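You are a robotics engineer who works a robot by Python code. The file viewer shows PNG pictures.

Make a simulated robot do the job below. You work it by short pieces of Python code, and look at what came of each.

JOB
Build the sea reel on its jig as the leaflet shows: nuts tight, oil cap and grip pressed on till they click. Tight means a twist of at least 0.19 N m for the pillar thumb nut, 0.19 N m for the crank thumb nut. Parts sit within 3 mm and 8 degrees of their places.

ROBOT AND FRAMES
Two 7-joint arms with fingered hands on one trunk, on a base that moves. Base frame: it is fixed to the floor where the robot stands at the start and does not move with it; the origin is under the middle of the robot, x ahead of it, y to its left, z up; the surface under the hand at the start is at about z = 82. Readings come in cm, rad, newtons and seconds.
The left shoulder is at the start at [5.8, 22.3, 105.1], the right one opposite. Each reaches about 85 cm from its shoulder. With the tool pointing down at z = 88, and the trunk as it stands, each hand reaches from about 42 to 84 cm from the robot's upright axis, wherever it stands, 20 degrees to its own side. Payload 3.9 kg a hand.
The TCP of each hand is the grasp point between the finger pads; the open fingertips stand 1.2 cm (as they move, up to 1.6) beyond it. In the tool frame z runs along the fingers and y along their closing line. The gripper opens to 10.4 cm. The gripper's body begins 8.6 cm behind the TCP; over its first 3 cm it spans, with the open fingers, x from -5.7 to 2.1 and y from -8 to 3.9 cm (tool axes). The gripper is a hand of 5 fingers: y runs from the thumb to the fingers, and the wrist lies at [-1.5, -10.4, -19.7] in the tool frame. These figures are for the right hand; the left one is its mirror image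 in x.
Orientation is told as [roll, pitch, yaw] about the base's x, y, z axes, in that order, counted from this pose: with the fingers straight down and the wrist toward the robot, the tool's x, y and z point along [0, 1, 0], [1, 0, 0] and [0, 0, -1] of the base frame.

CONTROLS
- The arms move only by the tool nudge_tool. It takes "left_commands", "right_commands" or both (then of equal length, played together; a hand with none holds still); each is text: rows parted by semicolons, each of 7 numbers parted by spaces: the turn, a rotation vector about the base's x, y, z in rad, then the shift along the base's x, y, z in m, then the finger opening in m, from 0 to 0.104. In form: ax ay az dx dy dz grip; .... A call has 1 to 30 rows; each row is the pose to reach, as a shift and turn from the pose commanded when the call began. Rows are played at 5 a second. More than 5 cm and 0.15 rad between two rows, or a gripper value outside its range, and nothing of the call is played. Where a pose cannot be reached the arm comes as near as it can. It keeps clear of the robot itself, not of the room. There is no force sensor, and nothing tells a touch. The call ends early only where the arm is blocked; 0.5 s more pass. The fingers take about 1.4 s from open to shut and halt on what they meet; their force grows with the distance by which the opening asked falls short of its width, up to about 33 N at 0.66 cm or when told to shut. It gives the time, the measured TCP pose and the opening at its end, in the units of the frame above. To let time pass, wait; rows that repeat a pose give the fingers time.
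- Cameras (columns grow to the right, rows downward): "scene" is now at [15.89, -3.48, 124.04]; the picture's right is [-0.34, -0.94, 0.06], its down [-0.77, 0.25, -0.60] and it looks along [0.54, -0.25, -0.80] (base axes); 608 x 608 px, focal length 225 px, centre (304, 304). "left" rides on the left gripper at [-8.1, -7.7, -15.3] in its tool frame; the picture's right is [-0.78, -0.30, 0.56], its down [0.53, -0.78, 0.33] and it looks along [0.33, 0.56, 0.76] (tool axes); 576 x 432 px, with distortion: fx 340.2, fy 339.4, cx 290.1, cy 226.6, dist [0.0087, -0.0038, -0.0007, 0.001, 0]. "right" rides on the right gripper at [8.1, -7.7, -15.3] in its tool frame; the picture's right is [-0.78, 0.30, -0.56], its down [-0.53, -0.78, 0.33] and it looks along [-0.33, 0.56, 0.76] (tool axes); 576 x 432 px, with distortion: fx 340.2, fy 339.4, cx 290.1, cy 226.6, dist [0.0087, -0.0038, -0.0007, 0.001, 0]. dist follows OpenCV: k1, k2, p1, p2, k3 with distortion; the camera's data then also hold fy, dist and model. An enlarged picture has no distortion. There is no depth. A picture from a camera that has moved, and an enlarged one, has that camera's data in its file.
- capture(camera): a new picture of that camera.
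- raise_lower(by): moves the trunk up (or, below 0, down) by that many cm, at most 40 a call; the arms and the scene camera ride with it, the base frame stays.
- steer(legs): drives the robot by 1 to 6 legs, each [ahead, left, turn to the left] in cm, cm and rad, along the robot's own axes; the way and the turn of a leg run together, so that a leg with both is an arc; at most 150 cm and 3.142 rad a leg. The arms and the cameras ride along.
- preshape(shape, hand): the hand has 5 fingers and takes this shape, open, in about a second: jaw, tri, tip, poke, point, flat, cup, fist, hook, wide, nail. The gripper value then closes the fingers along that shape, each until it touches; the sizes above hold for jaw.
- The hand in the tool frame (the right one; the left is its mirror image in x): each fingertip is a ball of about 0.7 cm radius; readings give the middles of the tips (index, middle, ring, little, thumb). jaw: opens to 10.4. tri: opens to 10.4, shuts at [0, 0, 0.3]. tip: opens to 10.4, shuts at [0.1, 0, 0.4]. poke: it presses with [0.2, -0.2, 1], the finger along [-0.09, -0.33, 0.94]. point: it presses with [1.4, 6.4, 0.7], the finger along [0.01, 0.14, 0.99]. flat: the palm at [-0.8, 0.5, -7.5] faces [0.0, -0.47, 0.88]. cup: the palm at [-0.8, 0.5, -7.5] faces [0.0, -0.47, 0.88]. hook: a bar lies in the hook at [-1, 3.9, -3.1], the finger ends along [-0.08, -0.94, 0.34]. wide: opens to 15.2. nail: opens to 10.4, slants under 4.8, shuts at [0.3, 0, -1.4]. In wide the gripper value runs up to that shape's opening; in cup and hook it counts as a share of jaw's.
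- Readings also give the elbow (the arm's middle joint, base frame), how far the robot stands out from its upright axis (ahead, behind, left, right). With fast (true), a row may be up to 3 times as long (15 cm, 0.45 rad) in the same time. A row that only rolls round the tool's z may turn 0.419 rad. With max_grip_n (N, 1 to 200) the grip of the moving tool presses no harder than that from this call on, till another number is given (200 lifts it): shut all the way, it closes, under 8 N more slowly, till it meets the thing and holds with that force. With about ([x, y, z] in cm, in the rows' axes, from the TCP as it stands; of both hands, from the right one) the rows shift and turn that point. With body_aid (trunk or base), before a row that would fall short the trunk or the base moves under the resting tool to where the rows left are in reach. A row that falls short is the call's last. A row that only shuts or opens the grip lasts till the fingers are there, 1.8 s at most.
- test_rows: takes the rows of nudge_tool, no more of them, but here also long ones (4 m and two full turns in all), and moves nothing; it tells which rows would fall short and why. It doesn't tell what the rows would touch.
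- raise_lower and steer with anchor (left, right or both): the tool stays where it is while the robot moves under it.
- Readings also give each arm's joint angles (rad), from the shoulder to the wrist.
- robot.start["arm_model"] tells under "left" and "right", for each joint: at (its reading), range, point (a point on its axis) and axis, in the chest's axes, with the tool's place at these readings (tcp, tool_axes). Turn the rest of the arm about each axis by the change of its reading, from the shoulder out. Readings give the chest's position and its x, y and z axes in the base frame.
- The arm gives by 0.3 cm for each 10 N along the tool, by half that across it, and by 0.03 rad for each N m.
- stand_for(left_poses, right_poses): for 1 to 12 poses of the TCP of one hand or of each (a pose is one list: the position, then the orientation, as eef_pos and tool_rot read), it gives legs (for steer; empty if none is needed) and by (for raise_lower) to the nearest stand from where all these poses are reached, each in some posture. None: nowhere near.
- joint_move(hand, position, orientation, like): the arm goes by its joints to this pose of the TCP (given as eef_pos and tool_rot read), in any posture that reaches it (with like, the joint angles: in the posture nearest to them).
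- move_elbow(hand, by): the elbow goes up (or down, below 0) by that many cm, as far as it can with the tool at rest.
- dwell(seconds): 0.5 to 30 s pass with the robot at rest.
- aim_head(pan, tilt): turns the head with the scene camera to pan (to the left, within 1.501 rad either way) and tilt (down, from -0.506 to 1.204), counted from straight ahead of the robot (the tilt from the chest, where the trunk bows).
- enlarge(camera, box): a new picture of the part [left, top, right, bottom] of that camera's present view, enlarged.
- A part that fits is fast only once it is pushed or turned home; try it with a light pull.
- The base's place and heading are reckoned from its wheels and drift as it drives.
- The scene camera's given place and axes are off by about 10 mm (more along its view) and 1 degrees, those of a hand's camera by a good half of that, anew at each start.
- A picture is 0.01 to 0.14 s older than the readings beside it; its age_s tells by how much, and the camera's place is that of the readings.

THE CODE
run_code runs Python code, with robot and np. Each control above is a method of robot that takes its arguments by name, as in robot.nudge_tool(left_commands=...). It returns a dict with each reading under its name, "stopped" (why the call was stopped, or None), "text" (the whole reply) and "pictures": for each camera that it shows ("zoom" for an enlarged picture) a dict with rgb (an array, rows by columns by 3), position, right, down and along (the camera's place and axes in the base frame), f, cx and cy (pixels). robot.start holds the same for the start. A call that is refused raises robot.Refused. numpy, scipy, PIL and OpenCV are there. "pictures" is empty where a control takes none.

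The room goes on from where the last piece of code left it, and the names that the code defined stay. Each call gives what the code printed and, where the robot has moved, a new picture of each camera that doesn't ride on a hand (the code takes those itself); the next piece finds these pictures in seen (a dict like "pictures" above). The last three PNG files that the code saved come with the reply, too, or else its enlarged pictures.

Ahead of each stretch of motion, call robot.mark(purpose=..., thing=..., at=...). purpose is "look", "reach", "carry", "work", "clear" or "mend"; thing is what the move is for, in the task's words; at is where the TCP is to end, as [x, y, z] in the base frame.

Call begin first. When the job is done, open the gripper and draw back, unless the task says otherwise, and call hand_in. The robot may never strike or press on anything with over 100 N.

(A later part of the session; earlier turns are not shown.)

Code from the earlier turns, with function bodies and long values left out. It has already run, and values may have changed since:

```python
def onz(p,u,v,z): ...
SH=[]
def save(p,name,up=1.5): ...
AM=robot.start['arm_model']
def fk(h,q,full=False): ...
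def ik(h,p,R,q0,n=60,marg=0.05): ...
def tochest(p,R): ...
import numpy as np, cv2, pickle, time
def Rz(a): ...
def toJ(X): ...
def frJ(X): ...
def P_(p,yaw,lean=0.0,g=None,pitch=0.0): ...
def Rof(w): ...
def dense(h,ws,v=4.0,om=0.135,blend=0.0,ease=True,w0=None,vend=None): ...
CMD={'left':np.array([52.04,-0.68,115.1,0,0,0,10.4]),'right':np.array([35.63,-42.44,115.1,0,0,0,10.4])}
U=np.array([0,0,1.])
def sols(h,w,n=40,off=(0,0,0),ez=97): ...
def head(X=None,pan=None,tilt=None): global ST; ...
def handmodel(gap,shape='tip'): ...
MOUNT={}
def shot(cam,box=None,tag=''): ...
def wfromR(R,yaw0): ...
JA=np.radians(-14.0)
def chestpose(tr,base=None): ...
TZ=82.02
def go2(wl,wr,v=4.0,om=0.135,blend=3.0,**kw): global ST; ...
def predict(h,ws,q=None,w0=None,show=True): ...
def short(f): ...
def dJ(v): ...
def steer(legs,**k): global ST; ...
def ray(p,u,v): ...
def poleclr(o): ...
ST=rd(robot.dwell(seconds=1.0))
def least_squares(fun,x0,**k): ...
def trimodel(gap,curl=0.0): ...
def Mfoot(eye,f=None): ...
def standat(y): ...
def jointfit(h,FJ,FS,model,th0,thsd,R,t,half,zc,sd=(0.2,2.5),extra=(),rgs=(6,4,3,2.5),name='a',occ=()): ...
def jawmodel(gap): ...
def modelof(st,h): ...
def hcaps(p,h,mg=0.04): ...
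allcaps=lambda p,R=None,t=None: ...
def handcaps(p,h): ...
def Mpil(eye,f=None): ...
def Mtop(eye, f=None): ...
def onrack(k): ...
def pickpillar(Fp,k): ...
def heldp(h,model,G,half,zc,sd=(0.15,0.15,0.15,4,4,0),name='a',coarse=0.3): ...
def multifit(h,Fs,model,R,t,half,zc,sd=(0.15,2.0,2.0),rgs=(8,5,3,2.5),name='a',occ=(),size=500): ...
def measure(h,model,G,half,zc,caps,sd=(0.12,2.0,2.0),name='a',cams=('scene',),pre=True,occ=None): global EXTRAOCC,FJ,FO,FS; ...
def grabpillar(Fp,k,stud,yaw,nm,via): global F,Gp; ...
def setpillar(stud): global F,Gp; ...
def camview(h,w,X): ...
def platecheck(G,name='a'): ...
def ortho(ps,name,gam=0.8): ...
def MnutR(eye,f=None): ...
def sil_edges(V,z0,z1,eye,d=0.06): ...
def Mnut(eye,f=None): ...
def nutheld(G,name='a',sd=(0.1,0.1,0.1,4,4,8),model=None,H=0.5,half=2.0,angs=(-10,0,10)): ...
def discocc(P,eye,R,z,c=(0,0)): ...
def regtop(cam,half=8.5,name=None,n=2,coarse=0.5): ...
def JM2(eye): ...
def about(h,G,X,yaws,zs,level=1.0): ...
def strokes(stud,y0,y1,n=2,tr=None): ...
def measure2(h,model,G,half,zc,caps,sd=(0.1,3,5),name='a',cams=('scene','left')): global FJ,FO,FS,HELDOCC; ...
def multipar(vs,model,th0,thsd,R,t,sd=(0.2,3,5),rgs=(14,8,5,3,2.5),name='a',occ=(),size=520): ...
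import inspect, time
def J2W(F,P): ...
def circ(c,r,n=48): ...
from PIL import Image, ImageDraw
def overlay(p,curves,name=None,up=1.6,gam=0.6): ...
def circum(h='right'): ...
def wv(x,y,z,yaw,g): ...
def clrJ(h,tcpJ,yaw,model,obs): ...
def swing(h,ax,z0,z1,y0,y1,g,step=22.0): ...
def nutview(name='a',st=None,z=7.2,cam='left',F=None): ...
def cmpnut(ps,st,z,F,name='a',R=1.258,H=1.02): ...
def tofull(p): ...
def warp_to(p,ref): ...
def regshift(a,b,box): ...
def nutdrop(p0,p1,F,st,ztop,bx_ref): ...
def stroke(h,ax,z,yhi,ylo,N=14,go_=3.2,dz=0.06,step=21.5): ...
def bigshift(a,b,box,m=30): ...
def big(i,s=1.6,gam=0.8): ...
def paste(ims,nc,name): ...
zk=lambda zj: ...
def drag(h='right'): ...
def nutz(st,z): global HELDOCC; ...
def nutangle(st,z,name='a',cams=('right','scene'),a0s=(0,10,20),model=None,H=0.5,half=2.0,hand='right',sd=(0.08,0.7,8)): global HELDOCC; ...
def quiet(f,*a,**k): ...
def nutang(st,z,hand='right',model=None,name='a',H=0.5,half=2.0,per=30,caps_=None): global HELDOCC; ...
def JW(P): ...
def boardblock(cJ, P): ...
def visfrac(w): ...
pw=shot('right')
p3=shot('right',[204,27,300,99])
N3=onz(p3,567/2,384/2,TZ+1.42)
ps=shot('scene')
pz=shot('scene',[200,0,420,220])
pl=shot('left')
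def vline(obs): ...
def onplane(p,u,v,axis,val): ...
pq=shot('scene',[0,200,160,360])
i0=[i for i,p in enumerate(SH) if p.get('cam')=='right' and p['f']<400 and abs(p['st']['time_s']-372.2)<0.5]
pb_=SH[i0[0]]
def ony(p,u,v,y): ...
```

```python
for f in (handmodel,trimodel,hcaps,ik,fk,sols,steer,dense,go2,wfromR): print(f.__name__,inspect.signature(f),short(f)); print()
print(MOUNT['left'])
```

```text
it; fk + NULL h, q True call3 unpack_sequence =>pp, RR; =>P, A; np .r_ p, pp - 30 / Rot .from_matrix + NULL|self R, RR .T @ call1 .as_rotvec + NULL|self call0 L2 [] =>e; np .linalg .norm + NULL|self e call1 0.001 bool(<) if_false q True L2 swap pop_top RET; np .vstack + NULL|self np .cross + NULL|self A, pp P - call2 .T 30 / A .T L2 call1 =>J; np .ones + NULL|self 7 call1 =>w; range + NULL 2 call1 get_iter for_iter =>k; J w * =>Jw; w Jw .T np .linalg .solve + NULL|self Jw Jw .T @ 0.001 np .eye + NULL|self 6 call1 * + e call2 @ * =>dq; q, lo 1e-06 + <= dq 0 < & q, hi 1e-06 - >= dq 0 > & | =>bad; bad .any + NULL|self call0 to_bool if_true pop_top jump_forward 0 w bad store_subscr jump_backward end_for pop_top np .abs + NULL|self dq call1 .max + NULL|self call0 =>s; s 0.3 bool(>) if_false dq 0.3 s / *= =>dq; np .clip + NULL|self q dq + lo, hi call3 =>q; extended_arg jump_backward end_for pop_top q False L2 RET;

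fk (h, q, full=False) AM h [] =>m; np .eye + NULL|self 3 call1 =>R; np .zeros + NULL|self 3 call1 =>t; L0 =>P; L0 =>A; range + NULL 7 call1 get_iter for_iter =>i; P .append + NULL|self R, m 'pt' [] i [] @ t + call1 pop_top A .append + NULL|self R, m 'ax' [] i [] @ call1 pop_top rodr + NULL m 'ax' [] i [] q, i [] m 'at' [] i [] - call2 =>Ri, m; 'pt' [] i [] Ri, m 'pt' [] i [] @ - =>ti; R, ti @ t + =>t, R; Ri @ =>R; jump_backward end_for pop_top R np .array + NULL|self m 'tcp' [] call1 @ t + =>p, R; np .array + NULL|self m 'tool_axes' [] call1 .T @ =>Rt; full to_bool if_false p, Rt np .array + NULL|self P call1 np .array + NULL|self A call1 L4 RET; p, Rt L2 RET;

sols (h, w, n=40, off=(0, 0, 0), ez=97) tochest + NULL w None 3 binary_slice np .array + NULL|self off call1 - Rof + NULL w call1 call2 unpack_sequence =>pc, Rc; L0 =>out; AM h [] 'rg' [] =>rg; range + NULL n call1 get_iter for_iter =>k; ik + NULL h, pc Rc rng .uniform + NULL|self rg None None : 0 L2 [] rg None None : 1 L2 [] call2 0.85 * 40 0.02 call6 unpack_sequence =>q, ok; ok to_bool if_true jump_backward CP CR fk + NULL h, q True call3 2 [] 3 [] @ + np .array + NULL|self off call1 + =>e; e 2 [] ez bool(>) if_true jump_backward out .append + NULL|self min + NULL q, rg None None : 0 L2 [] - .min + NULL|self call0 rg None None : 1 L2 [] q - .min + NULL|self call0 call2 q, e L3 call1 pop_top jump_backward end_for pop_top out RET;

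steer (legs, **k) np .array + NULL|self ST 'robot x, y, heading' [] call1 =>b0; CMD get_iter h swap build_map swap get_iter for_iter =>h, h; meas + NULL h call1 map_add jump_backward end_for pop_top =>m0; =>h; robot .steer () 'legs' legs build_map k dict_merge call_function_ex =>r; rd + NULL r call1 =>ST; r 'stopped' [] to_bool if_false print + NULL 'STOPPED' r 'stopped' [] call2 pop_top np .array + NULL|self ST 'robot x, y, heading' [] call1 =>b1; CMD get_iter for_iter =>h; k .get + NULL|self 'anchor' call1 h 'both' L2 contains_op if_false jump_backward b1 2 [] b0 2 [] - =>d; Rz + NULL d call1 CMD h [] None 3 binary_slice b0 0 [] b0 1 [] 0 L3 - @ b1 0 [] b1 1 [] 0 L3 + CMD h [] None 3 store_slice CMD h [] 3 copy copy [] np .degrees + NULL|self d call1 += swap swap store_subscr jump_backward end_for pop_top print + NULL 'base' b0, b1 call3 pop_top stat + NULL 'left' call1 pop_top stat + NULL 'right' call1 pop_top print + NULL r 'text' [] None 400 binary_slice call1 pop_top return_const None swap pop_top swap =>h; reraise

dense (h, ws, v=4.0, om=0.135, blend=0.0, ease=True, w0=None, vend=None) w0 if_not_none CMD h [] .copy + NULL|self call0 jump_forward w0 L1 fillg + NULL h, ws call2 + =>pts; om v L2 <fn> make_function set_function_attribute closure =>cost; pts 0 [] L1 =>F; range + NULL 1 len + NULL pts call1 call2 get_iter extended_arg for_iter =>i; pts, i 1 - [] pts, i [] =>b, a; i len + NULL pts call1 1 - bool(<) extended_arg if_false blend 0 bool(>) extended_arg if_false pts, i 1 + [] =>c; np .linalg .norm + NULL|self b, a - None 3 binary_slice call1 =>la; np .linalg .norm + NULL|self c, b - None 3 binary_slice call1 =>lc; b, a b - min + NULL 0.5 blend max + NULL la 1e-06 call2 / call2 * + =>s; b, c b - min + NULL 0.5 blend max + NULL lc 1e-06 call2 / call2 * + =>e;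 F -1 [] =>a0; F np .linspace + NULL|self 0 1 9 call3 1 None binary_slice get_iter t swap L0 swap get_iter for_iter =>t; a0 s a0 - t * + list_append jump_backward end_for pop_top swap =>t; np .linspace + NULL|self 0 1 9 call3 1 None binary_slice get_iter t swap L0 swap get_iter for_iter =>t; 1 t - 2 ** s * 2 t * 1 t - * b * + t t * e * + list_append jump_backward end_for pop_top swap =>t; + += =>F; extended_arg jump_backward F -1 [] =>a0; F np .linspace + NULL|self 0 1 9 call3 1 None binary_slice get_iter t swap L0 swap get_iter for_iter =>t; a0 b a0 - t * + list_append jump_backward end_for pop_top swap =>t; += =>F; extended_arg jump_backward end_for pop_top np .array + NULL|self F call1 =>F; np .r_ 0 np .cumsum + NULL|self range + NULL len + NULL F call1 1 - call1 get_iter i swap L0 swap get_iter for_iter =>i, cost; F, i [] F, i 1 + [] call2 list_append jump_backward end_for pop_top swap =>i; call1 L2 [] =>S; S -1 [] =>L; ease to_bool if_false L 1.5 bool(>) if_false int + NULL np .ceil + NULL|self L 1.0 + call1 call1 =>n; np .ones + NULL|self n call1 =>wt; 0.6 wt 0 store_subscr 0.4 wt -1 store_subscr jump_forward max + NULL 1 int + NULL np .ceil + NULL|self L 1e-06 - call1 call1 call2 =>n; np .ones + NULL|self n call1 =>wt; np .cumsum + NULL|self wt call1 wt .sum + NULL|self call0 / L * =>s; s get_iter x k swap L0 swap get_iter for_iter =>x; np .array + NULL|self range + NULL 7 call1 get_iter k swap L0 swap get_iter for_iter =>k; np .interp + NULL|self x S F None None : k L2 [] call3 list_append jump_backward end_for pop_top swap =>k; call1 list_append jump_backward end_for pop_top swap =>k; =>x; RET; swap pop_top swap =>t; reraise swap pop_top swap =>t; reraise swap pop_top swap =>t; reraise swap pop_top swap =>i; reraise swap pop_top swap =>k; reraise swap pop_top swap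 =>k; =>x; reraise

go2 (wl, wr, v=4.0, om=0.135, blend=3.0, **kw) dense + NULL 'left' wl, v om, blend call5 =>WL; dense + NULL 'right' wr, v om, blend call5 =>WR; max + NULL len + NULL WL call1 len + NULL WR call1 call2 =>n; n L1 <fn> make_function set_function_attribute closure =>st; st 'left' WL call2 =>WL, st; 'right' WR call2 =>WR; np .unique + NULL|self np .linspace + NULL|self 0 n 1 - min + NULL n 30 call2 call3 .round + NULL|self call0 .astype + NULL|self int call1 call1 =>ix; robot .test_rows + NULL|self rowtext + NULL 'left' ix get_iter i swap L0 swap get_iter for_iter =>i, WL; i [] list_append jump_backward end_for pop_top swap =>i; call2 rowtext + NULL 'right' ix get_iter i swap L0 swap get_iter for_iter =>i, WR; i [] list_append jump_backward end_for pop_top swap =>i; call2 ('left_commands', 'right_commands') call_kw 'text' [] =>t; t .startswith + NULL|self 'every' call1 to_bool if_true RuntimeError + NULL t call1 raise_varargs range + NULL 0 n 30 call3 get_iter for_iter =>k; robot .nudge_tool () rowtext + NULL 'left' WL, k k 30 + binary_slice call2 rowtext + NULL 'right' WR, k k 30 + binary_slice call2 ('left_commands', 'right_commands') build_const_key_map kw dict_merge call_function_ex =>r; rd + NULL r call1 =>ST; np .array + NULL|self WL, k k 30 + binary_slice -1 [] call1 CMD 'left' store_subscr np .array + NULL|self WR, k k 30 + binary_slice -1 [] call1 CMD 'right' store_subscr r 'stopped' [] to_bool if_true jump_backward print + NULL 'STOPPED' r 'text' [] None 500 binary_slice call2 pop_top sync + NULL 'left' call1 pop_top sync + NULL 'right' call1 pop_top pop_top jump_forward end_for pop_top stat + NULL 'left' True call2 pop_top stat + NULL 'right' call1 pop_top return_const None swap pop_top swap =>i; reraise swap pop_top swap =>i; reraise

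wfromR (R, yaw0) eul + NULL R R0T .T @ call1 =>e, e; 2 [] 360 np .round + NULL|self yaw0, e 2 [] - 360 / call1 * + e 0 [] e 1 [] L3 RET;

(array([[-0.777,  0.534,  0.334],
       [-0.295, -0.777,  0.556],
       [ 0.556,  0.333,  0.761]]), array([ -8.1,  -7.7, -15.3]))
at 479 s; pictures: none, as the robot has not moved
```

```python
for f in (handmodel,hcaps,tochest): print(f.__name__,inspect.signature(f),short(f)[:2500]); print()
P,rs=handmodel(4.0); print(P.shape); print(np.c_[P[::9],P[8::9],rs[::9]].round(1))
C=np.array(ST['chest axes']).T; cpos=np.array(ST['chest position'])
cur=[]
for hh in ('left','right'):
    p_,R_,Pj,A_=fk(hh,np.array(ST[hh+'_joint angles']),True); Pw=Pj@C.T+cpos; print(hh,Pw.round(1),(C@p_+cpos).round(1), 'tool frame of joints',((Pj-p_)@R_).round(1)[4:])
    for a_,b_ in zip(Pw[1:-1],Pw[2:]): cur.append((np.linspace(a_,b_,12),'red'))
    for X in Pw[3:]:
        d=X-ps['position']; d/=np.linalg.norm(d); e1=np.cross(d,U); e1/=np.linalg.norm(e1); e2=np.cross(d,e1)
        cur.append((X+4.5*(np.outer(np.cos(np.linspace(0,6.28,40)),e1)+np.outer(np.sin(np.linspace(0,6.28,40)),e2)),'cyan'))
overlay(ps,cur,'a',up=2.2,gam=0.8);
```

```text
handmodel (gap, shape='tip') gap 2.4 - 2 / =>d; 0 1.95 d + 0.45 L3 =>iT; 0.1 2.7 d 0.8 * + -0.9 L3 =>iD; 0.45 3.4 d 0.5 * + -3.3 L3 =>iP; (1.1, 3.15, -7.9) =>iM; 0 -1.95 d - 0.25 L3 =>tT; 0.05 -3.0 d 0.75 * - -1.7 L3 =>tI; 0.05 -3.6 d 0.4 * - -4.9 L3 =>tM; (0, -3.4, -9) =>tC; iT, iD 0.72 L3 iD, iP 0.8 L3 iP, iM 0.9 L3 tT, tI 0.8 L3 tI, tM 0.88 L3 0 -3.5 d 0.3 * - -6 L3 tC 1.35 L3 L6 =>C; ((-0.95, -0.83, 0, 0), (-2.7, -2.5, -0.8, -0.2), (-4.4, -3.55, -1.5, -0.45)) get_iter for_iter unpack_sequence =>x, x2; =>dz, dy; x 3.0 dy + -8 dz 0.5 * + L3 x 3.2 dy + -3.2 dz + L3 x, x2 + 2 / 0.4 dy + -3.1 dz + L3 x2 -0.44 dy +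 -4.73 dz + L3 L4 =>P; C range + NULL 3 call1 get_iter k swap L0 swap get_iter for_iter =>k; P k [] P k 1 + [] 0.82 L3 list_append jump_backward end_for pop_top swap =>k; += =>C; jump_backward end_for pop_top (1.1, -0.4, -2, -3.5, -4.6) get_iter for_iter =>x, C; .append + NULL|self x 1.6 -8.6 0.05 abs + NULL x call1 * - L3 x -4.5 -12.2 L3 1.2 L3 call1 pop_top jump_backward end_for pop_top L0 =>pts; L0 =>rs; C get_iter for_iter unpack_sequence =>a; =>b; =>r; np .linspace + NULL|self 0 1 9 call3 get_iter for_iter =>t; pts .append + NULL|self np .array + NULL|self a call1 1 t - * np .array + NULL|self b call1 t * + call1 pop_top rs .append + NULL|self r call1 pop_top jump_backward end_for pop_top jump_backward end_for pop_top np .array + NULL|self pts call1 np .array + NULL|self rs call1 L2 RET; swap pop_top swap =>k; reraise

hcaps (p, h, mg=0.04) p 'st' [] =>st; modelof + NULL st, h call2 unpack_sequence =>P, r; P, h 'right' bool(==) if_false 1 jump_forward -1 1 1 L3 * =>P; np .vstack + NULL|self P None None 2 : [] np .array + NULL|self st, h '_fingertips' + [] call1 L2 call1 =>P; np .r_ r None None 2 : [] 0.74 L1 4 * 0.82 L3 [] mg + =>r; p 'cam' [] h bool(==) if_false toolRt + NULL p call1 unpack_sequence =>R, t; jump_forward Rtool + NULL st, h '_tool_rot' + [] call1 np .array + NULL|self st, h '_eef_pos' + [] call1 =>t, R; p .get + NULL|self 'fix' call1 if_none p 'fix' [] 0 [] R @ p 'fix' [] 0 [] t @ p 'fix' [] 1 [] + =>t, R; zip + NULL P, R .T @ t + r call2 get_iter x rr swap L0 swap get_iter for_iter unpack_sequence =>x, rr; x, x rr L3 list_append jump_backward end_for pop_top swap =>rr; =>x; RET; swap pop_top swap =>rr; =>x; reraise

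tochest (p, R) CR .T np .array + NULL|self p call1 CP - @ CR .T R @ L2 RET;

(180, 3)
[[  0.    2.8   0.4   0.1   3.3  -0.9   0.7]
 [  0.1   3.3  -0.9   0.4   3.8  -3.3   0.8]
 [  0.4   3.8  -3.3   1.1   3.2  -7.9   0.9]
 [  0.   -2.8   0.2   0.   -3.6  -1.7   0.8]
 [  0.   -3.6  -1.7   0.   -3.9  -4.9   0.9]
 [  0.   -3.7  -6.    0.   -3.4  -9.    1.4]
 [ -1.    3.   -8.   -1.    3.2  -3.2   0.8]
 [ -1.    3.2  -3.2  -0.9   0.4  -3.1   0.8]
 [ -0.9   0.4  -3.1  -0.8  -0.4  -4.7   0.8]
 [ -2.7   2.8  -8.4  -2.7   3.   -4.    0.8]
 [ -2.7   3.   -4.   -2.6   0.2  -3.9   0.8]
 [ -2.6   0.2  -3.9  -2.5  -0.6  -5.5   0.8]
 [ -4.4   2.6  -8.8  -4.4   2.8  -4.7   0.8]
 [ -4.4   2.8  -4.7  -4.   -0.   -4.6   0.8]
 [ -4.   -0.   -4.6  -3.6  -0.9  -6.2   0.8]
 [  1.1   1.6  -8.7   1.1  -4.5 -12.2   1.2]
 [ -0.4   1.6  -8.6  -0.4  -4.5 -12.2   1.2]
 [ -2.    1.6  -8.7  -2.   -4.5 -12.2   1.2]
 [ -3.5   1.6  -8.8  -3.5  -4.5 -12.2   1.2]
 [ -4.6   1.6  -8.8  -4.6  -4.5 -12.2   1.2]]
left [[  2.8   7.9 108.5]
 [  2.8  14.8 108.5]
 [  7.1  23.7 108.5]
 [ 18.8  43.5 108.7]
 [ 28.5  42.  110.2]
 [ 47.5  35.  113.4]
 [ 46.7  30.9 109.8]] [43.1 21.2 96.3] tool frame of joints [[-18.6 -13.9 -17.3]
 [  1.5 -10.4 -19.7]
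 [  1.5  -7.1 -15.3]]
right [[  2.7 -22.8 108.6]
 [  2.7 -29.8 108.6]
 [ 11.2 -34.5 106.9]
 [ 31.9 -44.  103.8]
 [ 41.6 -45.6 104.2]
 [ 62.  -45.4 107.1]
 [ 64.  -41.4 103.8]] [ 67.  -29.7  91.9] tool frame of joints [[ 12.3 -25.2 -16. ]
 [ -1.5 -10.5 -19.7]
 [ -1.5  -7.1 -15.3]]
at 479 s; pictures: a.png
```

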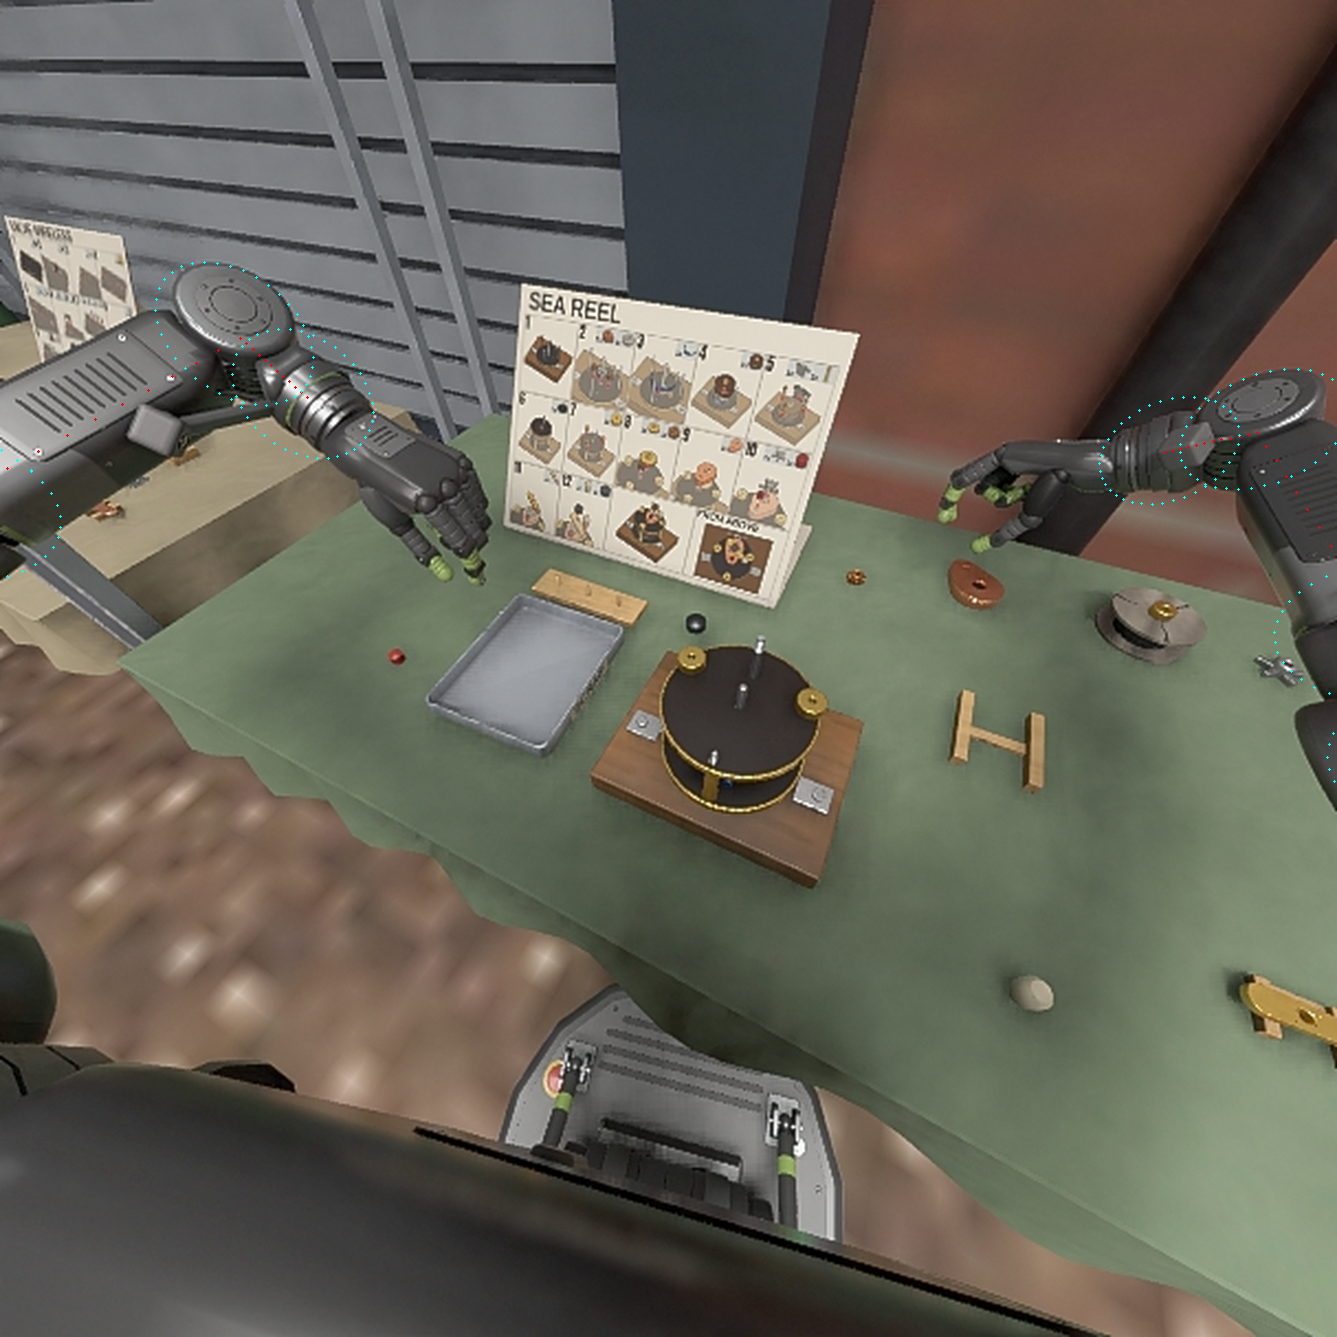

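```python
from scipy.optimize import minimize
def sd_poly2(Q,V):
    V=np.asarray(V,float); d=np.full(len(Q),1e9); inside=np.ones(len(Q),bool)
    for a,b in zip(V,np.roll(V,-1,0)):
        e=b-a; s=np.clip(((Q-a)@e)/(e@e),0,1); d=np.minimum(d,np.linalg.norm(Q-a-s[:,None]*e,axis=1))
        inside&=(e[0]*(Q[:,1]-a[1])-e[1]*(Q[:,0]-a[0]))>=0
    return np.where(inside,-d,d)
def sd_prism(W,V,y0,y1):
    a=sd_poly2(W[:,[0,2]],V); b=np.maximum(y0-W[:,1],W[:,1]-y1)
    return np.hypot(np.maximum(a,0),np.maximum(b,0))+np.minimum(np.maximum(a,b),0)
EY=45.4
ROOM={'board':lambda W:sd_prism(W,[(22.4,82),(23.4,82),(38.6,108.4),(37.6,108.9)],2.7,EY),
      'prop':lambda W:sd_prism(W,[(23,82),(40.9,82),(34.7,103)],11,37.3),
      'foot':lambda W:sd_prism(W,[(22.6,81),(41.9,81),(41.9,82.3),(22.6,82.3)],2.7,EY),
      'wall':lambda W:60.2-W[:,0],
      'poleN':lambda W:np.hypot(W[:,0]+13,W[:,1]-74)-2.5,
      'poleF':lambda W:np.hypot(W[:,0]-50,W[:,1]-74)-2.5,
      'table':lambda W:W[:,2]-82.0}
def armpts(h,q,CRm,CPm,hm):
    p_,R_,Pj,_=fk(h,q,True); Pw=Pj@CRm.T+CPm; p=CRm@p_+CPm; R=CRm@R_
    mir=np.array([1 if h=='right' else -1,1,1])
    L=[np.linspace(Pw[1],Pw[3],6),np.linspace(Pw[3],Pw[5],9),Pw[5:6],np.linspace(Pw[6],p+R@(np.array([-1.5,-3,-11])*mir),3),np.linspace(Pw[6],p+R@MOUNT[h][1],4)[1:3],(p+R@MOUNT[h][1])[None],(hm[0]*mir)@R.T+p]
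    r=np.r_[np.full(6,7.5),np.full(9,5.2),5.5,np.full(3,3.5),1.3,1.3,3.0,hm[1]]
    nm=['upper']*6+['fore']*9+['wrist']+['neck']*3+['brk']*2+['cam']+['hand']*len(hm[1])
    return np.vstack(L),r,nm,p,R
def baseJ(x,y,th): # jig-frame stand -> base tuple
    X=frJ([x,y,0]); return np.array([X[0],X[1],JA+np.radians(th)])
HMt=handmodel(4.0); HMs=(HMt[0][::2],HMt[1][::2])
def roomclr(h,q,CRm,CPm,hm=HMs,full=False):
    W,r,nm,p,R=armpts(h,q,CRm,CPm,hm); WJ=toJ(W); out={}
    for k,f in ROOM.items():
        d=f(WJ)-r
        if k in('table','foot'): d=d+np.where(np.linalg.norm(W-p,axis=1)<4.6,2.0,0)
        out[k]=(round(float(d.min()),1),nm[d.argmin()]) if full else d
    return out,p,R
print(JA, toJ(np.array([[1.,2,3],[4,5,6]])))
T3=np.array([N3[0],N3[1],83.1]); rg=AM['left']['rg']
def solve(x0,th,tr,tmax,seed):
    r_=np.random.default_rng(seed)
    def res(v):
        q=v[:7]; CRm,CPm=chestpose(tr,baseJ(x0,v[7],th)); o,p,R=roomclr('left',q,CRm,CPm)
        tilt=np.degrees(np.arccos(-R[2,2])); ty=np.degrees(np.arcsin(R[2,1]))
        pen=np.concatenate([np.minimum(d-(2.5 if k not in('table','foot') else 1.0),0) for k,d in o.items()])
        return np.r_[(p-T3)*5,pen*0.6,max(abs(ty)-tmax,0)*0.3,tilt*0.02,np.maximum(rg[:,0]+0.25-q,0)*10,np.maximum(q-rg[:,1]+0.25,0)*10,max(0.45-q[3],0)*10,max(v[7]-42,0)]
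    v0=np.r_[np.array([1.2,1.0,-1.0,0.8,1.5,-1.0,0])+r_.normal(0,0.6,7),38]
    s=least_squares(res,v0,max_nfev=40); return s.cost,s.x
t0=time.time()
for x0,th,tr in [(-33,-30,3),(-33,-45,3),(-30,-30,3)]:
    S=sorted([solve(x0,th,tr,8,k) for k in range(3)],key=lambda s:s[0])
    for c_,v in S[:2]:
        CRm,CPm=chestpose(tr,baseJ(x0,v[7],th)); o,p,R=roomclr('left',v[:7],CRm,CPm,full=True)
        print(x0,th,tr,round(c_,2),v.round(2),'w',np.round(wfromR(R,-60)),(p-T3).round(1),o)
print(time.time()-t0)
```

```text
-0.24434609527920614 [[-36.453   0.042   3.   ]
 [-34.268   3.679   6.   ]]
-33 -30 3 0.54 [ 1.46  0.7  -1.33  0.44  2.29 -1.01 -0.5  35.42] w [-49. -34.  -4.] [ 0. -0.  0.] {'board': (2.1, 'cam'), 'prop': (1.9, 'hand'), 'foot': (2.8, 'hand'), 'wall': (6.9, 'hand'), 'poleN': (10.6, 'upper'), 'poleF': (15.8, 'wrist'), 'table': (1.8, 'hand')}
-33 -30 3 0.54 [ 1.46  0.7  -1.33  0.44  2.29 -1.01 -0.5  35.42] w [-49. -34.  -4.] [ 0. -0.  0.] {'board': (2.1, 'cam'), 'prop': (1.9, 'hand'), 'foot': (2.8, 'hand'), 'wall': (6.9, 'hand'), 'poleN': (10.6, 'upper'), 'poleF': (15.8, 'wrist'), 'table': (1.8, 'hand')}
-33 -45 3 0.12 [ 1.43  0.91 -1.29  0.47  2.29 -1.17 -0.86 42.  ] w [-75. -22.  -8.] [ 0.  0. -0.] {'board': (2.3, 'cam'), 'prop': (2.7, 'hand'), 'foot': (3.5, 'hand'), 'wall': (6.4, 'hand'), 'poleN': (9.3, 'upper'), 'poleF': (16.2, 'wrist'), 'table': (1.9, 'hand')}
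-33 -45 3 0.14 [ 1.32  1.   -1.07  0.55  2.17 -1.2  -0.81 38.31] w [-72. -24.  -8.] [ 0.  0. -0.] {'board': (2.3, 'cam'), 'prop': (2.6, 'hand'), 'foot': (3.4, 'hand'), 'wall': (6.3, 'hand'), 'poleN': (12.4, 'upper'), 'poleF': (16.0, 'wrist'), 'table': (1.9, 'hand')}
-30 -30 3 0.15 [ 1.49  0.67 -1.4   0.45  2.34 -1.14 -0.8  36.77] w [-69. -25.  -8.] [ 0.  0. -0.] {'board': (2.2, 'cam'), 'prop': (2.5, 'hand'), 'foot': (3.3, 'hand'), 'wall': (6.4, 'hand'), 'poleN': (9.9, 'upper'), 'poleF': (15.8, 'wrist'), 'table': (1.9, 'hand')}
-30 -30 3 0.16 [ 1.43  0.63 -1.09  0.45  2.03 -1.17 -0.72 37.97] w [-68. -26.  -7.] [ 0.  0. -0.] {'board': (2.2, 'cam'), 'prop': (2.4, 'hand'), 'foot': (3.3, 'hand'), 'wall': (6.3, 'hand'), 'poleN': (8.9, 'upper'), 'poleF': (16.0, 'wrist'), 'table': (1.9, 'hand')}
3.831749200820923
at 479 s; pictures: none, as the robot has not moved
```

```python
def solve(x0,th,tr,tmax,seed,ymax=40):
    r_=np.random.default_rng(seed)
    def res(v):
        q=v[:7]; CRm,CPm=chestpose(tr,baseJ(x0,v[7],th)); o,p,R=roomclr('left',q,CRm,CPm)
        tilt=np.degrees(np.arccos(-R[2,2])); ty=np.degrees(np.arcsin(R[2,1]))
        pen=np.concatenate([np.minimum(d-(3.2 if k not in('table','foot') else 1.0),0)*(3 if k=='board' else 1) for k,d in o.items()])
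        return np.r_[(p-T3)*5,pen*0.3,max(abs(ty)-tmax,0)*0.5,tilt*0.02,np.maximum(rg[:,0]+0.25-q,0)*10,np.maximum(q-rg[:,1]+0.25,0)*10,max(0.5-q[3],0)*10,max(v[7]-ymax,0)]
    v0=np.r_[np.array([1.3,1.0,-1.1,0.6,2.1,-1.2,-0.8])+r_.normal(0,0.3,7),38]
    s=least_squares(res,v0,max_nfev=60); return s.cost,s.x
for x0,th,tr in [(-34,-45,3),(-34,-60,3),(-34,-75,3),(-32,-45,3),(-32,-60,3),(-32,-60,-2),(-32,-60,8),(-30,-45,3)]:
    S=sorted([solve(x0,th,tr,3,k) for k in range(2)],key=lambda s:s[0])
    for c_,v in S[:1]:
        CRm,CPm=chestpose(tr,baseJ(x0,v[7],th)); o,p,R=roomclr('left',v[:7],CRm,CPm,full=True)
        print(x0,th,tr,round(c_,2),v.round(2),'w',np.round(wfromR(R,-60)),(p-T3).round(1),{k:o[k] for k in ('board','prop','poleN','wall')})
for uv in [(820,210),(860,225),(815,150),(915,100)]: print(toJ(onz(pb_,uv[0]/1.6,uv[1]/1.6,0)).round(0))
```

```text
-34 -45 3 0.42 [ 1.39  0.98 -1.29  0.51  2.35 -1.1  -0.56 40.02] w [-57. -34.  -3.] [0. 0. 0.] {'board': (3.1, 'fore'), 'prop': (2.1, 'hand'), 'poleN': (10.7, 'upper'), 'wall': (6.1, 'hand')}
-34 -60 3 0.31 [ 0.73  1.36 -0.58  0.73  2.28 -1.14 -0.6  40.03] w [-63. -31.  -3.] [0. 0. 0.] {'board': (3.1, 'fore'), 'prop': (2.3, 'hand'), 'poleN': (15.3, 'upper'), 'wall': (5.9, 'hand')}
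-34 -75 3 0.42 [ 2.22  1.92 -2.1   0.84  2.35 -1.11 -0.58 40.05] w [-58. -34.  -3.] [0. 0. 0.] {'board': (3.0, 'fore'), 'prop': (2.1, 'hand'), 'poleN': (19.1, 'upper'), 'wall': (6.1, 'hand')}
-32 -45 3 0.25 [ 1.37  1.01 -1.22  0.6   2.24 -1.15 -0.62 40.01] w [-66. -30.  -3.] [0. 0. 0.] {'board': (3.1, 'fore'), 'prop': (2.4, 'hand'), 'poleN': (11.0, 'upper'), 'wall': (5.8, 'hand')}
-32 -60 3 0.18 [ 0.59  1.36 -0.39  0.82  2.18 -1.19 -0.65 40.02] w [-71. -27.  -3.] [0. 0. 0.] {'board': (3.1, 'fore'), 'prop': (2.6, 'hand'), 'poleN': (15.7, 'upper'), 'wall': (5.8, 'hand')}
-32 -60 -2 0.14 [ 0.61  1.4  -0.21  0.87  2.06 -1.34 -0.63 40.01] w [-76. -25.  -3.] [ 0.  0. -0.] {'board': (3.1, 'fore'), 'prop': (2.8, 'hand'), 'poleN': (17.0, 'upper'), 'wall': (5.7, 'wrist')}
-32 -60 8 0.27 [ 0.58  1.28 -0.55  0.72  2.29 -1.07 -0.68 40.02] w [-65. -30.  -3.] [0. 0. 0.] {'board': (3.1, 'fore'), 'prop': (2.4, 'hand'), 'poleN': (14.5, 'upper'), 'wall': (5.9, 'hand')}
-30 -45 3 0.14 [ 1.34  1.03 -1.14  0.7   2.14 -1.21 -0.68 40.01] w [-75. -25.  -3.] [ 0.  0. -0.] {'board': (3.1, 'fore'), 'prop': (2.8, 'hand'), 'poleN': (11.3, 'upper'), 'wall': (5.8, 'hand')}
[-137.  308.    0.]
[-136.  372.    0.]
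[-191.  349.    0.]
[-394.  842.    0.]
at 479 s; pictures: none, as the robot has not moved
```

```python
p=SH[269]; print(p['st']['robot x, y, heading'],p['st']['chest position'],p['position'])
I=big(269,2.4,0.6); I.crop((400,0,1382,600)).save('a.png')
b0=np.array(p['st']['robot x, y, heading'])
def onx(p,u,v,x):
    t,d=ray(p,u,v); s=(x-t[0])/d[0]; return (t+s*d-np.array([b0[0],b0[1],0])).round(1)
for nm,uv in dict(Lout=(355,160),Lout2=(385,80),Rout=(635,205),Rout2=(600,262),chestL=(362,20),chestR=(715,227)).items():
    print(nm,[onx(p,uv[0]/1.6,uv[1]/1.6,b0[0]+x) for x in (-4,0,4,10)])
```

```text
[0.57, -0.1, 0.0] [0.91, 0.06, 108.69] [ 40.23 -11.36 112.06]
Lout [array([ -4. , -11.9,  74.3]), array([  0. , -11.9,  77.7]), array([  4. , -11.9,  81.1]), array([ 10. , -11.8,  86.2])]
Lout2 [array([ -4. , -11.8,  83.4]), array([  0. , -11.8,  86. ]), array([  4. , -11.8,  88.5]), array([ 10. , -11.7,  92.3])]
Rout [array([-4. , 14.2, 83.5]), array([ 0. , 11.8, 86.1]), array([ 4. ,  9.5, 88.6]), array([10. ,  5.9, 92.4])]
Rout2 [array([-4. , 16.1, 75.4]), array([ 0. , 13.5, 78.7]), array([ 4., 11., 82.]), array([10. ,  7.2, 86.9])]
chestL [array([ -4. , -14.9,  87.1]), array([  0. , -14.6,  89.3]), array([  4. , -14.3,  91.5]), array([ 10. , -13.8,  94.8])]
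chestR [array([-4. , 22.5, 85.3]), array([ 0. , 19.4, 87.7]), array([ 4. , 16.3, 90.1]), array([10. , 11.7, 93.6])]
at 479 s; pictures: a.png
```

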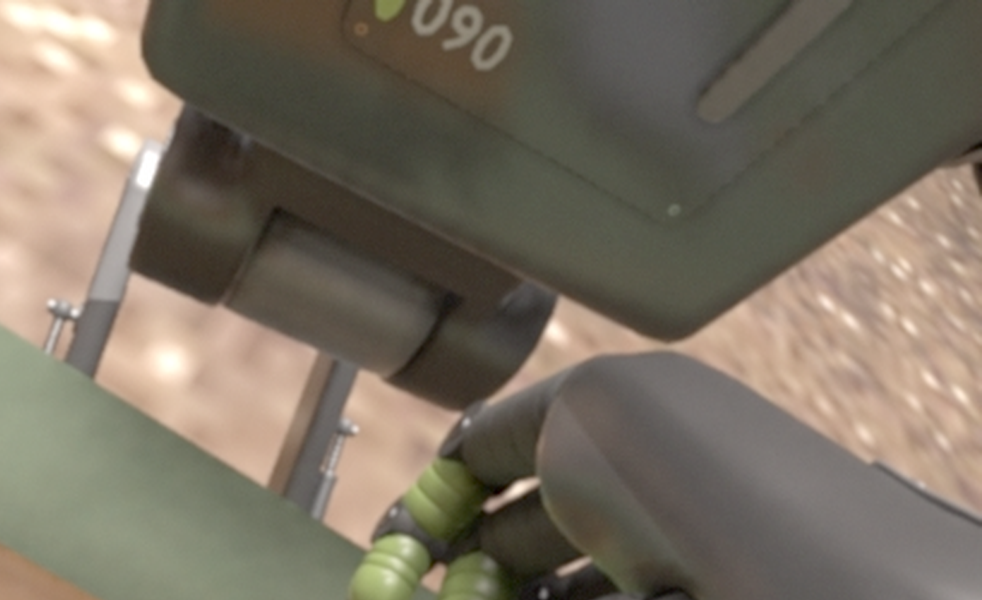

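```python
def PJ(x,y,z,yaw,lean=0,pitch=0,g=None): return P_(frJ([x,y,z]),yaw,lean,g,pitch)
def follow(h,ws,q,w0,CRm,CPm):
    out=[]
    for w in dense(h,ws,1.5,0.06,2.0,False,w0):
        q,ok=ik(h,CRm.T@(w[:3]-CPm),CRm.T@Rof(w),q,30,0.03); out.append((w,q.copy(),ok))
    return out
def pathroom(h,out,CRm,CPm,hm=HMs,show=True):
    best={}
    for w,q,ok in out:
        o,_,_=roomclr(h,q,CRm,CPm,hm,True)
        for k,v in o.items():
            if k not in best or v[0]<best[k][0]: best[k]=(v[0],v[1],toJ(w[:3]).round(0).tolist())
    if show: print('ok',all(o[2] for o in out),'end q',out[-1][1].round(2)); [print('   ',k,v) for k,v in best.items()]
    return best
def chestnow(): return np.array(ST['chest axes']).T,np.array(ST['chest position'])
c_,v=solve(-33,-48,3,3,0); CR3,CP3=chestpose(3,baseJ(-33,40,-48)); W_,r_,nm_,p_,R_=armpts('left',v[:7],CR3,CP3,HMs)
print(c_,v.round(2),np.round(wfromR(R_,-60),1),roomclr('left',v[:7],CR3,CP3,full=True)[0])
print({n:toJ(W_[nm_.index(n)]).round(1) for n in ('upper','fore','wrist','cam')})
# carry pose now
CRn,CPn=chestnow(); q=np.array(ST['left_joint angles'])
WC=P_([50,27,116],-35,-10,4.0,0)
o1=follow('left',[WC],q,CMD['left'],CRn,CPn); pathroom('left',o1,CRn,CPn); qc=o1[-1][1]
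b0=np.array(ST['robot x, y, heading']); b1=baseJ(-33,40,-48); print(b0,b1)
def arc(b0,b1):
    d=Rz(-b0[2])[:2,:2]@(b1[:2]-b0[:2]); th=b1[2]-b0[2]
    V=np.array([[np.sin(th),-(1-np.cos(th))],[1-np.cos(th),np.sin(th)]])/th if abs(th)>1e-6 else np.eye(2)
    return np.r_[np.linalg.solve(V,d),th]
def onarc(b0,leg,s):
    th=leg[2]*s; V=np.array([[np.sin(th),-(1-np.cos(th))],[1-np.cos(th),np.sin(th)]])/th if abs(th)>1e-6 else np.eye(2)
    return np.r_[b0[:2]+Rz(b0[2])[:2,:2]@V@(leg[:2]*s),b0[2]+th]
leg=arc(b0,b1); print('leg',leg)
for s in np.linspace(0,1,6):
    b=onarc(b0,leg,s); CRm,CPm=chestpose(3,b); o,p,R=roomclr('left',qc,CRm,CPm,full=True); print(round(s,1),toJ([b[0],b[1],0]).round(0),toJ(p).round(0),{k:o[k] for k in ('board','poleN')})
print(toJ(onz(SH[309],780/1.6,730/1.6,0)))
```

```text
0.2908738750228062 [ 1.33  1.08 -1.19  0.61  2.27 -1.14 -0.6  40.02] [-63.5 -30.9  -3.1] {'board': (3.1, 'fore'), 'prop': (2.3, 'hand'), 'foot': (3.3, 'hand'), 'wall': (5.9, 'hand'), 'poleN': (11.7, 'upper'), 'poleF': (15.8, 'wrist'), 'table': (2.1, 'hand')}
{'upper': array([-13.5,  51.8, 108.3]), 'fore': array([ 18.2,  58.5, 102.6]), 'wrist': array([47.1, 50.4, 98.7]), 'cam': array([ 40.8,  41.5, 100. ])}
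ok True end q [ 2.21  1.   -1.47  1.21  2.   -1.58 -0.19]
    board (24.6, 'hand', [-0.0, 29.0, 97.0])
    prop (25.1, 'hand', [-0.0, 29.0, 97.0])
    foot (26.0, 'hand', [-0.0, 29.0, 97.0])
    wall (49.9, 'hand', [5.0, 36.0, 116.0])
    poleN (21.8, 'fore', [2.0, 32.0, 106.0])
    poleF (49.1, 'hand', [5.0, 36.0, 116.0])
    table (15.6, 'hand', [-0.0, 29.0, 97.0])
[-2.15 -7.97 -0.  ] [14.017 39.935 -1.082]
leg [-11.361  51.884  -1.082]
0.0 [-37. -10.   0.] [  5.  36. 115.] {'board': (28.7, 'hand'), 'poleN': (22.9, 'fore')}
0.2 [-41.  -0.   0.] [ 10.  36. 115.] {'board': (23.8, 'hand'), 'poleN': (16.2, 'upper')}
0.4 [-42.  10.   0.] [ 15.  34. 115.] {'board': (18.9, 'hand'), 'poleN': (9.9, 'upper')}
0.6 [-41.  21.   0.] [ 20.  32. 115.] {'board': (14.9, 'hand'), 'poleN': (9.8, 'upper')}
0.8 [-38.  31.   0.] [ 24.  29. 115.] {'board': (12.1, 'hand'), 'poleN': (12.3, 'upper')}
1.0 [-33.  40.   0.] [ 27.  25. 115.] {'board': (10.5, 'hand'), 'poleN': (12.0, 'upper')}
[ -88.581 -144.651    0.   ]
at 479 s; pictures: none, as the robot has not moved
```

```python
def carry_after(w,b0,b1):
    w=w.copy(); d=b1[2]-b0[2]; w[:3]=Rz(d)@(w[:3]-np.r_[b0[:2],0])+np.r_[b1[:2],0]; w[3]+=np.degrees(d); return w
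for WC in (P_([52,26,117],-10,-20,4.0,0),P_([52,26,117],-25,-15,4.0,0)):
    o1=follow('left',[WC],q,CMD['left'],CRn,CPn); qc=o1[-1][1]; print('carry',all(o[2] for o in o1),qc.round(2))
    print([ (roomclr('left',qc,*chestpose(3,onarc(b0,leg,s)),full=True)[0]['poleN'][0],roomclr('left',qc,*chestpose(3,onarc(b0,leg,s)),full=True)[0]['board'][0]) for s in (0.2,0.4,0.5,0.6,0.8,1)])
    w0=carry_after(WC,b0,b1); print(toJ(w0[:3]),w0[3:])
    OR=(-63.5,-31,-3)
    ws=[PJ(38,50,117,*OR,4),PJ(43,53,104,*OR,4),PJ(46,50,91,*OR,4),PJ(46.2,41,87,*OR,4),PJ(45.9,35.2,85.7,*OR,4),PJ(45.7,34.4,83.15,*OR,4)]
    o2=follow('left',ws,qc,w0,CR3,CP3); pathroom('left',o2,CR3,CP3)
```

```text
carry True [ 2.24  1.03 -1.52  1.3   1.9  -1.45  0.31]
[(16.0, 22.7), (9.2, 18.3), (7.9, 16.1), (8.7, 14.1), (11.7, 11.3), (11.7, 10.0)]
[ 28.478  22.489 117.   ] [-72. -20.   0.   4.]
ok True end q [ 1.49  1.09 -1.58  0.61  2.55 -1.08 -0.67]
    board (1.8, 'cam', [46.0, 39.0, 86.0])
    prop (2.3, 'hand', [46.0, 34.0, 83.0])
    foot (3.3, 'hand', [46.0, 34.0, 83.0])
    wall (5.5, 'hand', [46.0, 47.0, 90.0])
    poleN (9.1, 'upper', [40.0, 51.0, 112.0])
    poleF (-0.5, 'wrist', [43.0, 53.0, 102.0])
    table (2.2, 'hand', [46.0, 34.0, 83.0])
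carry True [ 2.23  0.96 -1.5   1.16  1.99 -1.53 -0.01]
[(16.7, 22.7), (10.9, 17.9), (10.0, 15.9), (10.9, 14.1), (13.0, 11.7), (12.2, 10.5)]
[ 28.478  22.489 117.   ] [-87. -15.   0.   4.]
ok True end q [ 1.49  1.09 -1.59  0.61  2.56 -1.08 -0.67]
    board (1.8, 'cam', [46.0, 39.0, 86.0])
    prop (2.3, 'hand', [46.0, 34.0, 83.0])
    foot (3.3, 'hand', [46.0, 34.0, 83.0])
    wall (5.5, 'hand', [46.0, 47.0, 90.0])
    poleN (9.1, 'upper', [40.0, 51.0, 112.0])
    poleF (-0.5, 'wrist', [43.0, 53.0, 102.0])
    table (2.2, 'hand', [46.0, 34.0, 83.0])
at 479 s; pictures: none, as the robot has not moved
```

```python
WC=P_([52,26,117],-22,-18,4.0,0)
o1=follow('left',[WC],q,CMD['left'],CRn,CPn); qc=o1[-1][1]; w0=carry_after(WC,b0,b1)
ws=[PJ(41,39,118,*OR,4),PJ(47.5,43,112,*OR,4),PJ(47.8,43,92,*OR,4),PJ(47.3,38,86,*OR,4),PJ(46,34.8,85.2,*OR,4),PJ(45.7,34.4,83.15,*OR,4)]
o2=follow('left',ws,qc,w0,CR3,CP3); pathroom('left',o2,CR3,CP3)
for w in ws[1:]: print(camview('left',w,N3))
WRC=P_([37,-30,104],20,0,3.6,0)
o=predict('right',[P_([55,-30,100],35,8,3.6,-6),WRC]); print(poleclr(o))
print(short(head))
```

```text
ok False end q [ 1.44  0.81 -0.08  0.06  1.14 -1.39 -0.81]
    board (-0.0, 'fore', [46.0, 34.0, 83.0])
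    prop (3.4, 'hand', [46.0, 34.0, 83.0])
    foot (4.2, 'hand', [46.0, 34.0, 83.0])
    wall (3.8, 'hand', [48.0, 43.0, 96.0])
    poleN (11.3, 'upper', [37.0, 33.0, 118.0])
    poleF (7.0, 'wrist', [48.0, 43.0, 99.0])
    table (1.9, 'hand', [46.0, 34.0, 83.0])
(array([[347., 337.,  48.]]), array([ 90.,  31., 129.]))
(array([[360., 258.,  30.]]), array([ 90.,  31., 109.]))
(array([[337., 268.,  22.]]), array([ 88.,  27., 103.]))
(array([[299., 299.,  21.]]), array([ 86.,  24., 102.]))
(array([[288., 287.,  19.]]), array([ 86.,  24., 100.]))
right ok True lowest elbow [ 30. -47. 103.] end q [ 1.73  1.19 -0.99  2.29  1.54 -1.55  0.75] end elbow [ 16. -60. 110.]
(20.7, array([ 16., -60., 110.]))
X if_none np .array + NULL|self ST 'chest axes' [] call1 .T =>C; np .array + NULL|self ST 'chest position' [] call1 C L0 (6, 0, 21) list_extend @ + =>o, C; .T np .array + NULL|self X call1 o - @ =>d; np .arctan2 + NULL|self d 1 [] d 0 [] call2 =>pan; np .arctan2 + NULL|self d 2 [] unary_negative np .hypot + NULL|self d 0 [] d 1 [] call2 call2 =>tilt; robot .aim_head + NULL|self float + NULL np .clip + NULL|self pan -1.5 1.5 call3 call1 float + NULL np .clip + NULL|self tilt -0.5 1.2 call3 call1 ('pan', 'tilt') call_kw =>r; rd + NULL r call1 =>ST; return_const None
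at 479 s; pictures: none, as the robot has not moved
```

```python
def evalplan(x0,y0,th,tr,OR,ws=None,show=True):
    b1=baseJ(x0,y0,th); CRm,CPm=chestpose(tr,b1); w0=carry_after(WC,b0,b1); w0[2]+=tr-3
    CRa,CPa=chestpose(tr,b1)
    qq,ok=ik('left',CRa.T@(w0[:3]-CPa),CRa.T@Rof(w0),qc,40,0.03)
    ws=ws or [PJ(40,40,117,*OR,4),PJ(46,45,112,*OR,4),PJ(46.5,45,92,*OR,4),PJ(47,39,86,*OR,4),PJ(46,34.8,85.2,*OR,4),PJ(45.7,34.4,83.15,*OR,4)]
    o2=follow('left',ws,qq,w0,CRm,CPm); b=pathroom('left',o2,CRm,CPm,show=False)
    print((x0,y0,th,tr,OR),all(o[2] for o in o2),'minq4',round(min(o[1][3] for o in o2),2),o2[-1][1].round(2),{k:b[k][:2] for k in ('board','prop','wall','poleN','poleF','table')})
    return o2
for st in [(-32.5,44,-52,0),(-32,44,-48,0),(-32.5,44,-58,0),(-32.5,44,-52,3)]:
    for OR in [(-62,-31,-3),(-55,-35,-3),(-70,-28,-3)]:
        evalplan(*st,OR)
```

```text
(-32.5, 44, -52, 0, (-62, -31, -3)) True minq4 0.33 [ 1.59  1.27 -1.59  0.88  2.44 -0.97 -0.47] {'board': (2.2, 'cam'), 'prop': (2.2, 'hand'), 'wall': (4.8, 'hand'), 'poleN': (9.0, 'upper'), 'poleF': (5.2, 'wrist'), 'table': (2.2, 'hand')}
(-32.5, 44, -52, 0, (-55, -35, -3)) True minq4 0.58 [ 1.63  1.32 -1.7   0.97  2.52 -0.84 -0.38] {'board': (2.4, 'cam'), 'prop': (2.0, 'hand'), 'wall': (5.1, 'hand'), 'poleN': (8.6, 'upper'), 'poleF': (4.7, 'wrist'), 'table': (1.8, 'hand')}
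(-32.5, 44, -52, 0, (-70, -28, -3)) False minq4 0.06 [ 1.56  0.85 -0.56  0.06  1.53 -1.46 -0.83] {'board': (-0.2, 'fore'), 'prop': (4.4, 'hand'), 'wall': (3.1, 'hand'), 'poleN': (10.2, 'upper'), 'poleF': (5.7, 'wrist'), 'table': (2.0, 'hand')}
(-32, 44, -48, 0, (-62, -31, -3)) True minq4 0.31 [ 1.56  1.16 -1.52  0.85  2.37 -0.98 -0.44] {'board': (2.2, 'cam'), 'prop': (2.2, 'hand'), 'wall': (4.8, 'hand'), 'poleN': (7.8, 'upper'), 'poleF': (5.2, 'wrist'), 'table': (2.2, 'hand')}
(-32, 44, -48, 0, (-55, -35, -3)) True minq4 0.58 [ 1.58  1.22 -1.59  0.95  2.44 -0.85 -0.34] {'board': (2.4, 'cam'), 'prop': (2.0, 'hand'), 'wall': (5.1, 'hand'), 'poleN': (7.3, 'upper'), 'poleF': (4.8, 'wrist'), 'table': (1.8, 'hand')}
(-32, 44, -48, 0, (-70, -28, -3)) False minq4 0.06 [ 1.58  0.77 -0.77  0.06  1.71 -1.43 -0.82] {'board': (-0.0, 'fore'), 'prop': (4.2, 'hand'), 'wall': (3.2, 'hand'), 'poleN': (8.8, 'upper'), 'poleF': (5.7, 'wrist'), 'table': (2.0, 'hand')}
(-32.5, 44, -58, 0, (-62, -31, -3)) True minq4 0.46 [ 1.76  1.44 -1.85  0.96  2.55 -0.93 -0.52] {'board': (2.2, 'cam'), 'prop': (2.2, 'hand'), 'wall': (4.8, 'hand'), 'poleN': (11.0, 'upper'), 'poleF': (5.2, 'wrist'), 'table': (2.2, 'hand')}
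(-32.5, 44, -58, 0, (-55, -35, -3)) True minq4 0.65 [ 1.87  1.49 -2.    1.04  2.6  -0.82 -0.43] {'board': (2.4, 'cam'), 'prop': (2.0, 'hand'), 'wall': (5.1, 'hand'), 'poleN': (10.5, 'upper'), 'poleF': (4.7, 'wrist'), 'table': (1.8, 'hand')}
(-32.5, 44, -58, 0, (-70, -28, -3)) False minq4 0.06 [ 1.53  1.   -0.95  0.06  1.96 -1.48 -0.86] {'board': (-1.1, 'fore'), 'prop': (5.0, 'hand'), 'wall': (2.5, 'hand'), 'poleN': (12.4, 'upper'), 'poleF': (5.6, 'wrist'), 'table': (1.9, 'hand')}
(-32.5, 44, -52, 3, (-62, -31, -3)) True minq4 0.47 [ 1.48  1.2  -1.59  0.78  2.52 -0.95 -0.56] {'board': (2.2, 'cam'), 'prop': (2.2, 'hand'), 'wall': (4.8, 'hand'), 'poleN': (8.3, 'upper'), 'poleF': (5.2, 'wrist'), 'table': (2.2, 'hand')}
(-32.5, 44, -52, 3, (-55, -35, -3)) True minq4 0.66 [ 1.51  1.26 -1.69  0.88  2.62 -0.82 -0.48] {'board': (2.4, 'cam'), 'prop': (2.0, 'hand'), 'wall': (5.1, 'hand'), 'poleN': (7.9, 'upper'), 'poleF': (4.8, 'wrist'), 'table': (1.8, 'hand')}
(-32.5, 44, -52, 3, (-70, -28, -3)) False minq4 0.06 [ 1.47  0.85 -1.13  0.06  2.14 -1.38 -0.87] {'board': (-0.3, 'fore'), 'prop': (3.7, 'hand'), 'wall': (3.6, 'hand'), 'poleN': (9.2, 'upper'), 'poleF': (5.7, 'wrist'), 'table': (2.0, 'hand')}
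at 479 s; pictures: none, as the robot has not moved
```

```python
b1=baseJ(-32.7,43.5,-52); leg=arc(b0,b1); print(leg)
WC=P_([53,24,117],-25,-18,4.0,0)
o1=follow('left',[WC],q,CMD['left'],CRn,CPn); qc=o1[-1][1]
print([ (roomclr('left',qc,*chestpose(3,onarc(b0,leg,s)),full=True)[0]['poleN'][0],roomclr('left',qc,*chestpose(3,onarc(b0,leg,s)),full=True)[0]['board'][0]) for s in (0.2,0.4,0.5,0.6,0.8,1)])
robot.mark(purpose='reach',thing='pillar thumb nut',at=[float(N3[0]),float(N3[1]),83.2])
go2([WC],[P_([55,-30,100],35,8,3.6,-6),WRC])
head(pan=1.05,tilt=0.62)
```

```text
[-14.158  55.402  -1.152]
[(16.9, 21.6), (11.5, 17.3), (10.9, 15.5), (12.1, 14.1), (12.8, 12.0), (10.1, 11.0)]
left t 482.1 at [ 53.28  24.11 116.95 -25.04 -18.11   0.     3.7 ] err [ 0.28  0.11 -0.05 -0.04 -0.11  0.  ] q [ 2.2   0.91 -1.5   1.11  2.02 -1.52  0.  ] elbow [ 22.  39. 119.]
   tips [[0.04, 2.71, 0.31], [0.96, -0.43, -4.65], [2.49, -0.75, -5.63], [3.58, -0.79, -6.22], [0.12, -2.72, 0.3]] chest [-1.29, -7.81, 109.12]
right t 482.1 at [ 37.07 -30.06 104.16  20.17  -0.34  -0.17   3.66] err [ 0.07 -0.06  0.16  0.17 -0.34 -0.17] q [ 1.75  1.18 -1.01  2.29  1.54 -1.55  0.76] elbow [ 16. -60. 111.]
at 484 s; pictures: scene
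```

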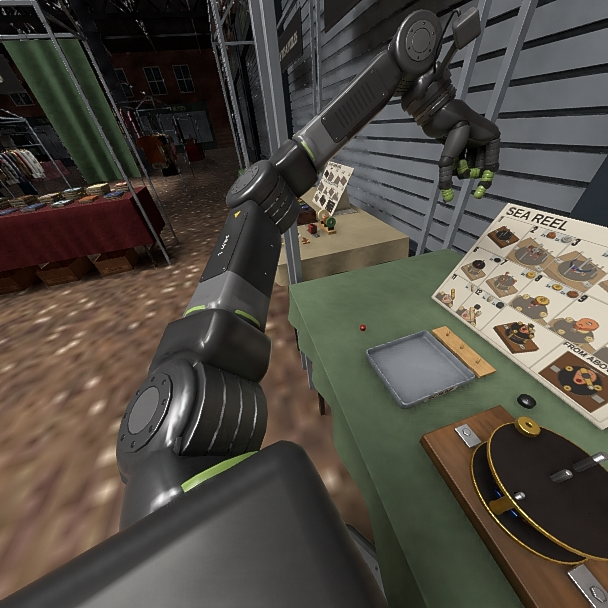

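```python
pq=shot('scene',[262,320,372,430]); 
Image.fromarray((255*(pq['rgb']/255.)**0.6).astype(np.uint8)).resize((1216,1216),Image.LANCZOS).save('a.png')
ps2=shot('scene')
for uv in [(323,414),(311,389)]: print(toJ(onz(ps2,uv[0],uv[1],0)).round(1))
print('pole',vline([(ps2,296,280),(ps2,262,30),(SH[13] if False else ps,62,288)]))
```

```text
[-12.8  57.5   0. ]
[-14.5  74.4   0. ]
pole [-14.5  79.6]
at 484 s; pictures: a.png
```

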